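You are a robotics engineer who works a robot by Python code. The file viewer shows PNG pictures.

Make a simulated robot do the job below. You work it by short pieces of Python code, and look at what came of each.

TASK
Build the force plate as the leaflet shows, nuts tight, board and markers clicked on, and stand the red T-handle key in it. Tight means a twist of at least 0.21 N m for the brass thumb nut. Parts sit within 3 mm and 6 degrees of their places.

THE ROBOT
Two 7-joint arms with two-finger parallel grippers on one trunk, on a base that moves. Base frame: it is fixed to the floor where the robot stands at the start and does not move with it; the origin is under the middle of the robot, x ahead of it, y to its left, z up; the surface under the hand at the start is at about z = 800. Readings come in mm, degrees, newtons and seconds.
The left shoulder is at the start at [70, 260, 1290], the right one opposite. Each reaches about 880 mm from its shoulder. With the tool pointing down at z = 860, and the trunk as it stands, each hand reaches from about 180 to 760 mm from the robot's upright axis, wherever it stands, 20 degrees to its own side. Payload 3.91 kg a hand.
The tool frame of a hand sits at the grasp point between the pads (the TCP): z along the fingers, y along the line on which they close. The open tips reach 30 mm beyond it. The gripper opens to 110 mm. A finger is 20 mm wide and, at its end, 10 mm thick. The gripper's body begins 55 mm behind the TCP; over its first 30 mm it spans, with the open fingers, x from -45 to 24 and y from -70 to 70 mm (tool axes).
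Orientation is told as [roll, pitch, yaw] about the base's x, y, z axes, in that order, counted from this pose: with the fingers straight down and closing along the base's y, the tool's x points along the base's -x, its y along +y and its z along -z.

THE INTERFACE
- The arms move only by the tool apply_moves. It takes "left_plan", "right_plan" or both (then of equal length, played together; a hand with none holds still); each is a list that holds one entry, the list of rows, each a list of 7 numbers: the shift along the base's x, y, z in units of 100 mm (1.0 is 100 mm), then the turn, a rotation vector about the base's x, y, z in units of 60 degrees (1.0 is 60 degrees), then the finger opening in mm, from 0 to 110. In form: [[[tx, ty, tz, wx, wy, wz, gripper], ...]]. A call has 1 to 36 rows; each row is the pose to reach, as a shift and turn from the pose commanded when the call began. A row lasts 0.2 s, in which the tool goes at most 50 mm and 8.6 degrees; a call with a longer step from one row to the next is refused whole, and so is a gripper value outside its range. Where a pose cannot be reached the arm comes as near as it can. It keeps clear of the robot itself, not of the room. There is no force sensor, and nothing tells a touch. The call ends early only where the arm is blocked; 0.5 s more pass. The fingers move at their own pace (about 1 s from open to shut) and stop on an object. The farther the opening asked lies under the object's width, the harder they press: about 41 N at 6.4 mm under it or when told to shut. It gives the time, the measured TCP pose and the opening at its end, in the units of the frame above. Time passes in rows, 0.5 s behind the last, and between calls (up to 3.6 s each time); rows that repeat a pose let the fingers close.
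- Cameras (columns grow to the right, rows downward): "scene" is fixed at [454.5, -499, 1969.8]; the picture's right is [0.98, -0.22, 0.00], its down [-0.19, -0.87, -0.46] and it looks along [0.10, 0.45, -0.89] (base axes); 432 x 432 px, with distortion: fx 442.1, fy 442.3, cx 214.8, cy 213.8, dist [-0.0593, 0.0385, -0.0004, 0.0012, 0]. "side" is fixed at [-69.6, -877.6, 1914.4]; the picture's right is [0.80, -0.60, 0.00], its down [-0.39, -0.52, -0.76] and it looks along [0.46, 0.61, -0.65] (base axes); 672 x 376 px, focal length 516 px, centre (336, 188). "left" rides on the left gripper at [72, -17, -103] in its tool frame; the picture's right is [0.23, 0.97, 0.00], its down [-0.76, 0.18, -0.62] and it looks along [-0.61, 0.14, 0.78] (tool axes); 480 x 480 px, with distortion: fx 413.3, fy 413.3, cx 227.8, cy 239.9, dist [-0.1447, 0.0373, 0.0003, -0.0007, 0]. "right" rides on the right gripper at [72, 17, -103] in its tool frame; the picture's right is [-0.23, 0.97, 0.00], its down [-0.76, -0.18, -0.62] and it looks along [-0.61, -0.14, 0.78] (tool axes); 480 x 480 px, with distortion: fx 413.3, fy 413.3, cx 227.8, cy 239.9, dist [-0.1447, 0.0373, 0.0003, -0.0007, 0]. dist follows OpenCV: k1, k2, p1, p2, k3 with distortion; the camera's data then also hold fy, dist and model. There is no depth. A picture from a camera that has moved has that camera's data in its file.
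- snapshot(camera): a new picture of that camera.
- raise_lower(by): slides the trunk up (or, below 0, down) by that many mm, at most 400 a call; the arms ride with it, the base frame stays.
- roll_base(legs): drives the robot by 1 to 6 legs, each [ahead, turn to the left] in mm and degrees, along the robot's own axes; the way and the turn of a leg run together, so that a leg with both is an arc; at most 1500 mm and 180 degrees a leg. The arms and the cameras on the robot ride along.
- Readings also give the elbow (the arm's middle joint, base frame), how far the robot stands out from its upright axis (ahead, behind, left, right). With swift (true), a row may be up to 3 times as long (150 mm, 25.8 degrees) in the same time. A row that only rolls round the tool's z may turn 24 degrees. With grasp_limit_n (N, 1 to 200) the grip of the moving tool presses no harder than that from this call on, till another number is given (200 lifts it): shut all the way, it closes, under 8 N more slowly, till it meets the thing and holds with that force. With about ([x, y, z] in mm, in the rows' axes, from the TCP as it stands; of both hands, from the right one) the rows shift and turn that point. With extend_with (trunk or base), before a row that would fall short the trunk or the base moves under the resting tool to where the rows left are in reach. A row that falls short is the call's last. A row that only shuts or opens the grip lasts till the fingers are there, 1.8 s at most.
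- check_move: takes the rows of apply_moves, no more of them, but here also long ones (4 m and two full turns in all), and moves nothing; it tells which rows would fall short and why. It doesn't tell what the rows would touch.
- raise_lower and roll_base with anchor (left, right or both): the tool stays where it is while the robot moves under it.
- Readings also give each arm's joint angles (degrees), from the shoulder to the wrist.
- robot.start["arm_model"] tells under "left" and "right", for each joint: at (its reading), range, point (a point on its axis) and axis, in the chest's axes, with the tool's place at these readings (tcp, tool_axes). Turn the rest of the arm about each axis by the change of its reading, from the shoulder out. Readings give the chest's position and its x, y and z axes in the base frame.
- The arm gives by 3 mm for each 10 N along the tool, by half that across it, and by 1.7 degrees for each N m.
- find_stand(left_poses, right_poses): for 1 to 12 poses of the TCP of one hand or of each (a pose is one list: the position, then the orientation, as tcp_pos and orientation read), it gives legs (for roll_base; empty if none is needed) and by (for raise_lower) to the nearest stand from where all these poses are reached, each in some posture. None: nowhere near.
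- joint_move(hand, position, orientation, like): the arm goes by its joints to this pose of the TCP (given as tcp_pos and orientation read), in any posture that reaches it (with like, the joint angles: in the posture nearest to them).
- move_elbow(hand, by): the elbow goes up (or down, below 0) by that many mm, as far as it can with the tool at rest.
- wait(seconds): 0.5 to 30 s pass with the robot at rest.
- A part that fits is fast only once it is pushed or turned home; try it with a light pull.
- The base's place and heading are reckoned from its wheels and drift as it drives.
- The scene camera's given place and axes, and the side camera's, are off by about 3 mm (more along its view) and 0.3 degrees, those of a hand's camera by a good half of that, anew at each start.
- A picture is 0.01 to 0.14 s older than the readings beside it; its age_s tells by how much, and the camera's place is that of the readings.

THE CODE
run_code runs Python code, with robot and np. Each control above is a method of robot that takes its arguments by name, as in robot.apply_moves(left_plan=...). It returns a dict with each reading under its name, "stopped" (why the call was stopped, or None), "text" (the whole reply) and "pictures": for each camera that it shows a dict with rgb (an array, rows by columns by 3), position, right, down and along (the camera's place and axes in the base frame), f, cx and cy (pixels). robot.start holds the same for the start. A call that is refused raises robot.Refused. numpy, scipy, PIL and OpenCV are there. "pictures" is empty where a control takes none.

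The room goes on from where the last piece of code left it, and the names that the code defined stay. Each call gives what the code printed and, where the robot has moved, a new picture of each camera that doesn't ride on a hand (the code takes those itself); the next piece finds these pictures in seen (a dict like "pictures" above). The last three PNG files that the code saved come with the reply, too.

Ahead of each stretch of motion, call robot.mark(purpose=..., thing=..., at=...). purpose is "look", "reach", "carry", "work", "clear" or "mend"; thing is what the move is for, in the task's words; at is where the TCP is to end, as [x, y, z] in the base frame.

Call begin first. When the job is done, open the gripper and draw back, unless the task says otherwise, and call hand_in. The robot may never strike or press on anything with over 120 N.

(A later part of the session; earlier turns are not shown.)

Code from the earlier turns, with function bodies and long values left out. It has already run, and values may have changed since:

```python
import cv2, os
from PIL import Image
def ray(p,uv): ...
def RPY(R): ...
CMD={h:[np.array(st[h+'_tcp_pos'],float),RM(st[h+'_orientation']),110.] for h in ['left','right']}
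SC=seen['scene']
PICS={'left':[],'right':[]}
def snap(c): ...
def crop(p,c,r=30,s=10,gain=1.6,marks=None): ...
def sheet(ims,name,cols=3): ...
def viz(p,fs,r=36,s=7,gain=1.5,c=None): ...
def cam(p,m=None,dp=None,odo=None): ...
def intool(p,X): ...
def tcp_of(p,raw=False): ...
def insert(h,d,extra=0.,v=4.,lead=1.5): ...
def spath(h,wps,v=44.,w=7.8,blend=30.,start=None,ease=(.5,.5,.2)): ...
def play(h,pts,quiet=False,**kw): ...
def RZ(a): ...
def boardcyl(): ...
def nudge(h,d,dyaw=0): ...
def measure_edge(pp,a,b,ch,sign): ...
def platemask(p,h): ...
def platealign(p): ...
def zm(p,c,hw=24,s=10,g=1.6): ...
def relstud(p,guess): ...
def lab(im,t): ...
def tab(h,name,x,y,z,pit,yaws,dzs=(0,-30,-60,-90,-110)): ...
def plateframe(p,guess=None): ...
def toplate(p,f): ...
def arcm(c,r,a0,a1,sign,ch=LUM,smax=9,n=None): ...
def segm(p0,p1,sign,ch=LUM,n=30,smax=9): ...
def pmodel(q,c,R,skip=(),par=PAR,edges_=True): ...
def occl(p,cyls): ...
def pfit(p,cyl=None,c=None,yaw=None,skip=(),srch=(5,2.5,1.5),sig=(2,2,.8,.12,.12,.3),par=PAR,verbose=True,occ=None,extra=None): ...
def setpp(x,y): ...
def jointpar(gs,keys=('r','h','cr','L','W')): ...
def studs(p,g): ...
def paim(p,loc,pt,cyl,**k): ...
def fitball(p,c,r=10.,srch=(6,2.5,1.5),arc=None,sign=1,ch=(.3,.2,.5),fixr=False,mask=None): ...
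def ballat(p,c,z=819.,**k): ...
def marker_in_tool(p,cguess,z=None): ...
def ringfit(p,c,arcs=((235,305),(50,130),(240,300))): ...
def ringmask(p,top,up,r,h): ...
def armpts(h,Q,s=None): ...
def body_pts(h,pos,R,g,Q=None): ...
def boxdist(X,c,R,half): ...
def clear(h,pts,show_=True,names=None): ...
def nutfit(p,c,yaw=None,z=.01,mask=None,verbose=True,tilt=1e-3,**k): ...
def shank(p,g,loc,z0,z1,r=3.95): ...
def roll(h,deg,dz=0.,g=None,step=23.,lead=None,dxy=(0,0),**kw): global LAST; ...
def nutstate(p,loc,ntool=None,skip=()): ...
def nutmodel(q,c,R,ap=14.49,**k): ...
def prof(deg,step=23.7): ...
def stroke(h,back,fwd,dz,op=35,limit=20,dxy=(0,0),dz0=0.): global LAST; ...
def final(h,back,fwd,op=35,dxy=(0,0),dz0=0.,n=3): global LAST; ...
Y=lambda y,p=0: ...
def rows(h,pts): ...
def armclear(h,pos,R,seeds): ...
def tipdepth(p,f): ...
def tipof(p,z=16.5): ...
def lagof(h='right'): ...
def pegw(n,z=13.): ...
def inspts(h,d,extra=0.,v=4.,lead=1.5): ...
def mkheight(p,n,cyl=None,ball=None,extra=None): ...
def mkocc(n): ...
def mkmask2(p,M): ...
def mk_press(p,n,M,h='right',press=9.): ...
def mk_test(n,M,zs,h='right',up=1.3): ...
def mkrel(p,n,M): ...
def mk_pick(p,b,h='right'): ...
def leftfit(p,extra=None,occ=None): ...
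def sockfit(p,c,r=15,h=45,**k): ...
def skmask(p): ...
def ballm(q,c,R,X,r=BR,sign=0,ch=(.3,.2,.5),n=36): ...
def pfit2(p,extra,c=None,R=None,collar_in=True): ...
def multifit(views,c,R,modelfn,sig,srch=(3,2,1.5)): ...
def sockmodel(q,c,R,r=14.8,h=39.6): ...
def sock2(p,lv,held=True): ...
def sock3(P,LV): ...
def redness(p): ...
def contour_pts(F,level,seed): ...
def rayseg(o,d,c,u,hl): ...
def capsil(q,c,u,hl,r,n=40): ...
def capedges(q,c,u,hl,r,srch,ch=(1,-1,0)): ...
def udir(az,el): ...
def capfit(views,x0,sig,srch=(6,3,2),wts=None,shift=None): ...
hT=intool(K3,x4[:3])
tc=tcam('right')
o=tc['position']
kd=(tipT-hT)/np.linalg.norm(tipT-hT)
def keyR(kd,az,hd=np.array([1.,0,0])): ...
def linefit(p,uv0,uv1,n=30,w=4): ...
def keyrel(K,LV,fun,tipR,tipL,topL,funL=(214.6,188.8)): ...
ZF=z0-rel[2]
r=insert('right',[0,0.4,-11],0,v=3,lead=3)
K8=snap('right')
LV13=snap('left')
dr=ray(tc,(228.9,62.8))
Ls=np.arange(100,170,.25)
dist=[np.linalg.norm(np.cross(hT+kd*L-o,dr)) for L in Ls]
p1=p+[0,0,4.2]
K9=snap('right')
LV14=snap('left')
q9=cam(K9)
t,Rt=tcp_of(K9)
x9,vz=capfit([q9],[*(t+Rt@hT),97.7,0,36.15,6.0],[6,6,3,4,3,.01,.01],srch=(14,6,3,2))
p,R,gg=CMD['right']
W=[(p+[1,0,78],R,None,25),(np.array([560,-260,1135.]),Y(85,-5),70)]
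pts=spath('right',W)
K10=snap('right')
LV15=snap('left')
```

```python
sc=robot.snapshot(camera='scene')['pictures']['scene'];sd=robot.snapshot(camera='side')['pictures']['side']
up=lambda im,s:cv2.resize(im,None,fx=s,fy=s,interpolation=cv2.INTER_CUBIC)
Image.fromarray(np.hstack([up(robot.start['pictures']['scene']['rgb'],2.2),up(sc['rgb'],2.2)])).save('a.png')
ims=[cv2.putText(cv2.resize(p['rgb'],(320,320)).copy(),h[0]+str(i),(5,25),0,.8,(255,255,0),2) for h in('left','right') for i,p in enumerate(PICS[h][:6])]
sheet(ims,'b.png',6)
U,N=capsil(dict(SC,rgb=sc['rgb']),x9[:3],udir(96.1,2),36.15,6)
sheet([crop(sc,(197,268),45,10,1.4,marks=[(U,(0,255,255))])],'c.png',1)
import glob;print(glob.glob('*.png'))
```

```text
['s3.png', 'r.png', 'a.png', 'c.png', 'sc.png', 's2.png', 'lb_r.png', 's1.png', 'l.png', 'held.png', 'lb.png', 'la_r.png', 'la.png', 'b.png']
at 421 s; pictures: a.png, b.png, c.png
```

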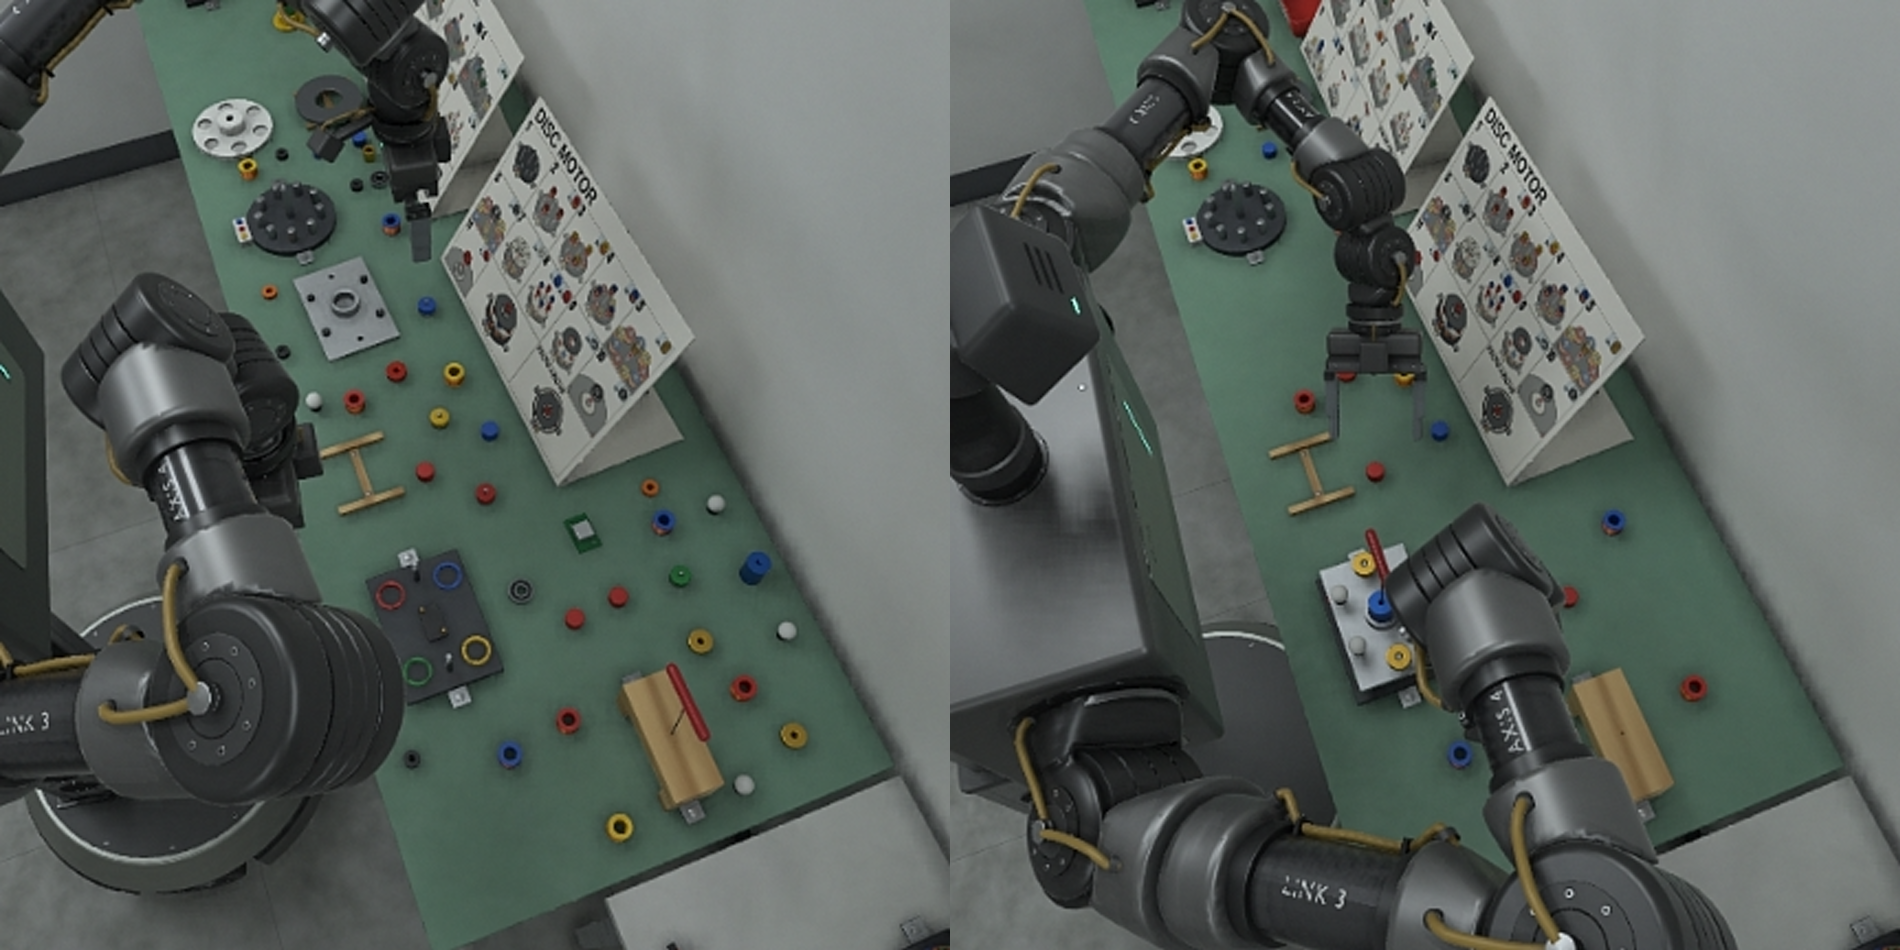

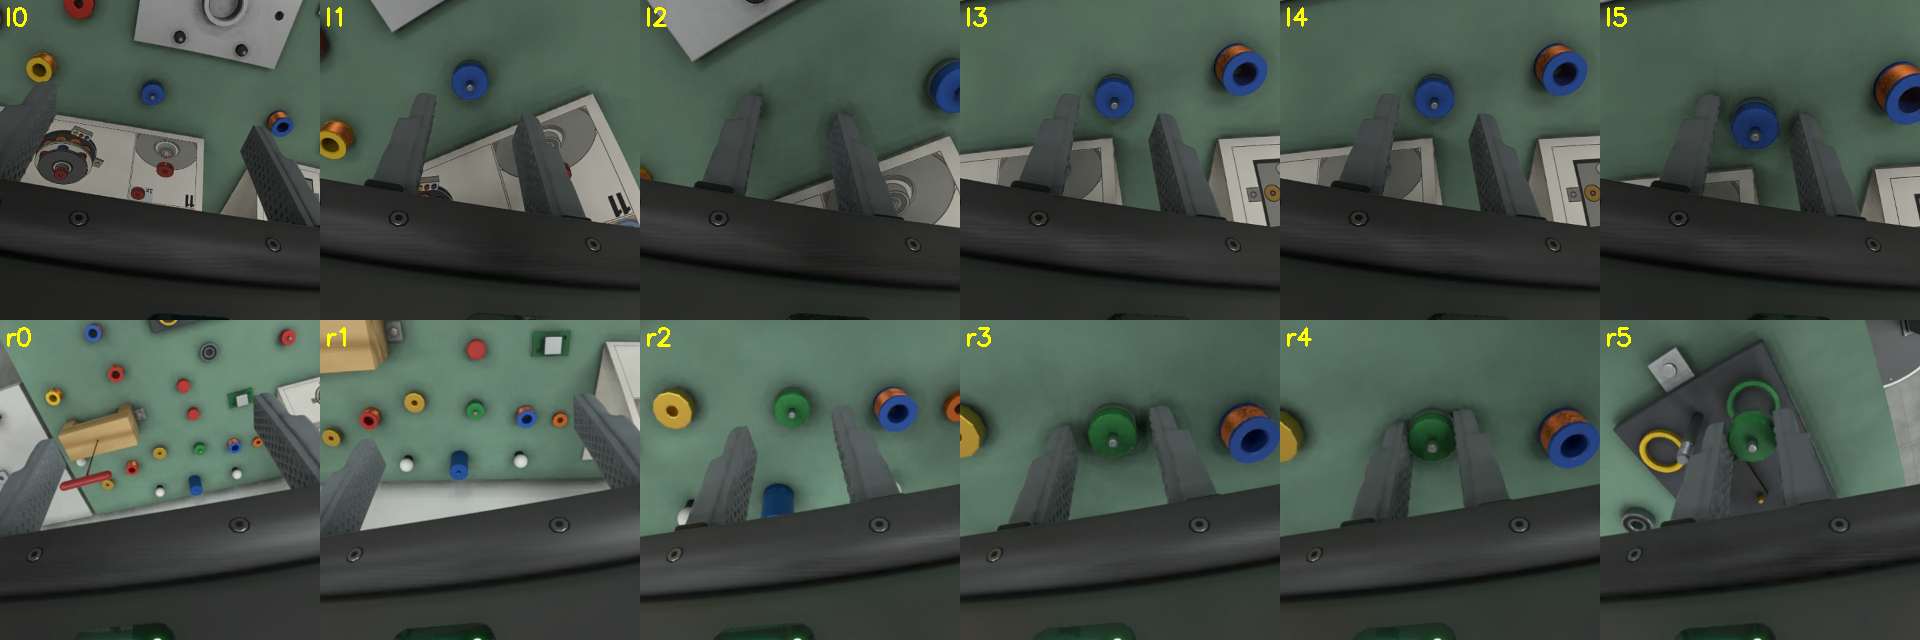

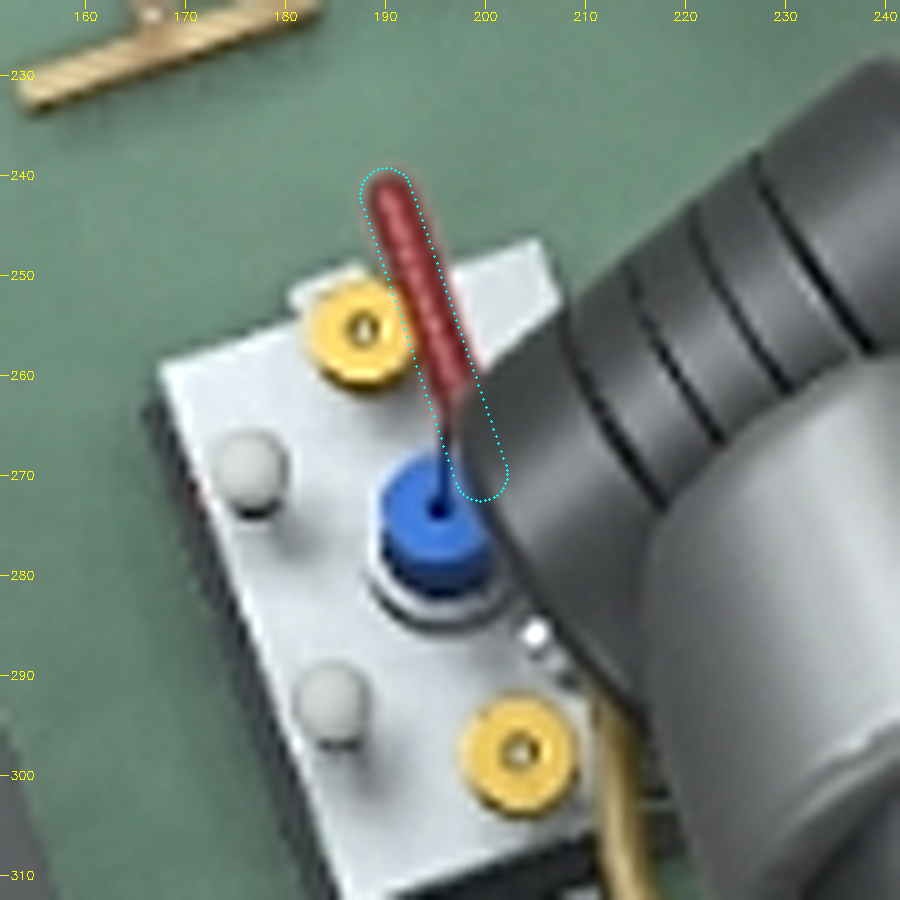

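```python
for a,b in(('la_r.png','a.png'),('lb_r.png','b.png')):
    im=Image.open(a);print(im.size);im.thumbnail((1900,1400));im.save(b)
```

```text
(1150, 1425)
(1150, 1425)
at 421 s; pictures: a.png, b.png
```

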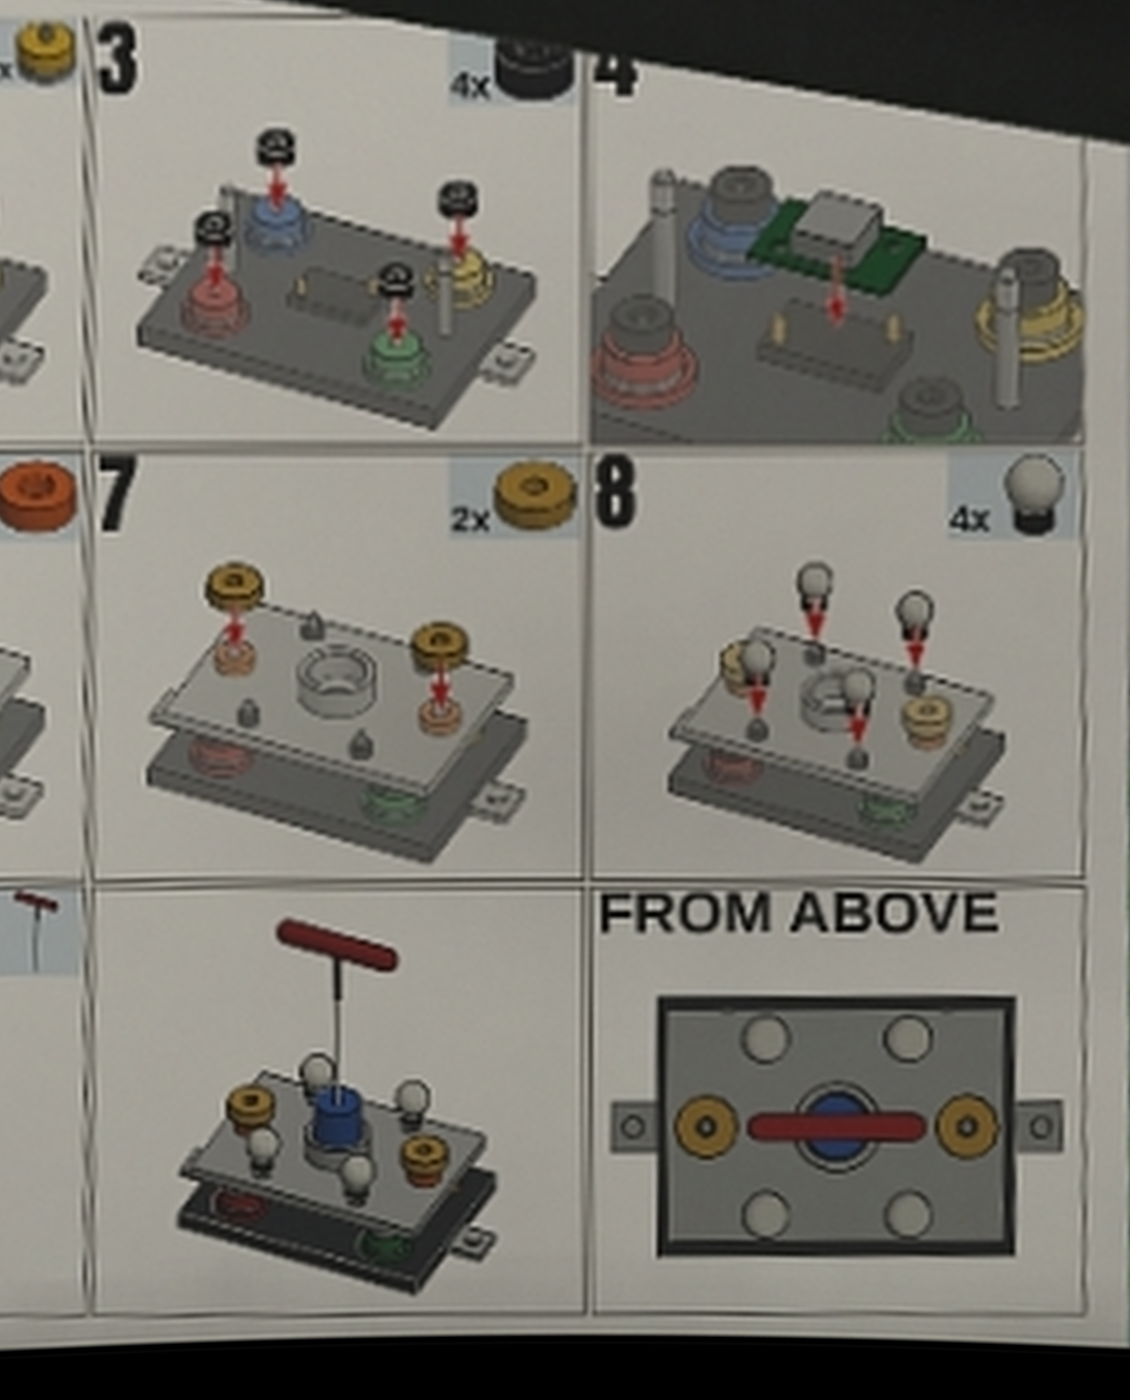

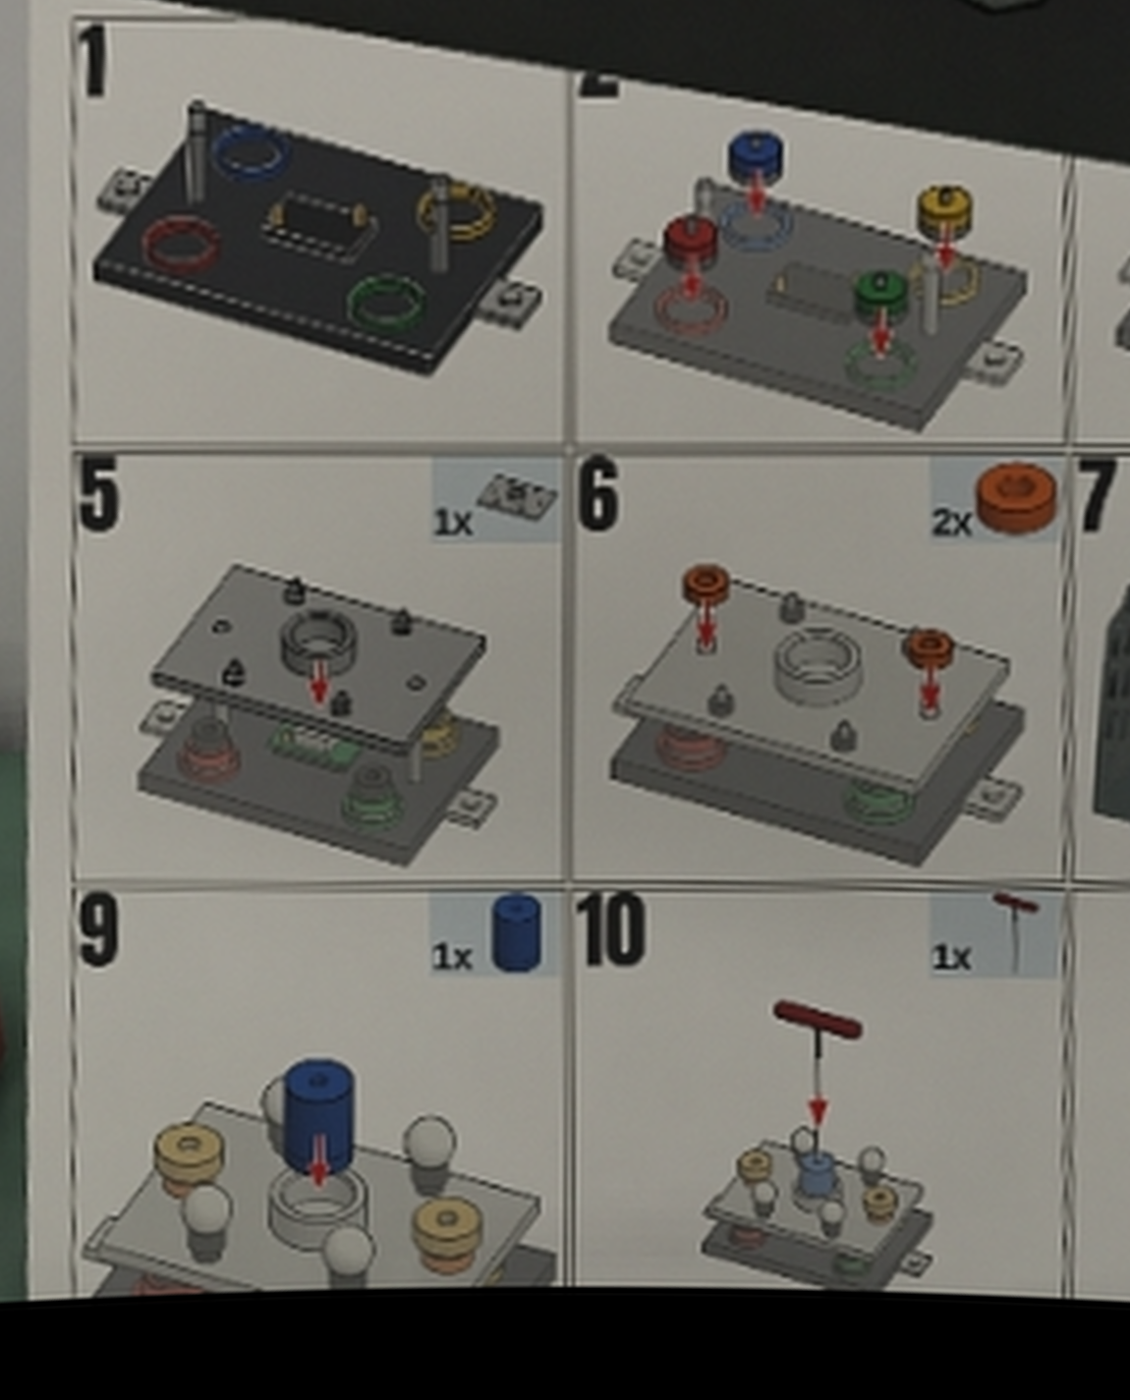

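Request:
hand_in()

```text
Handed in.
```

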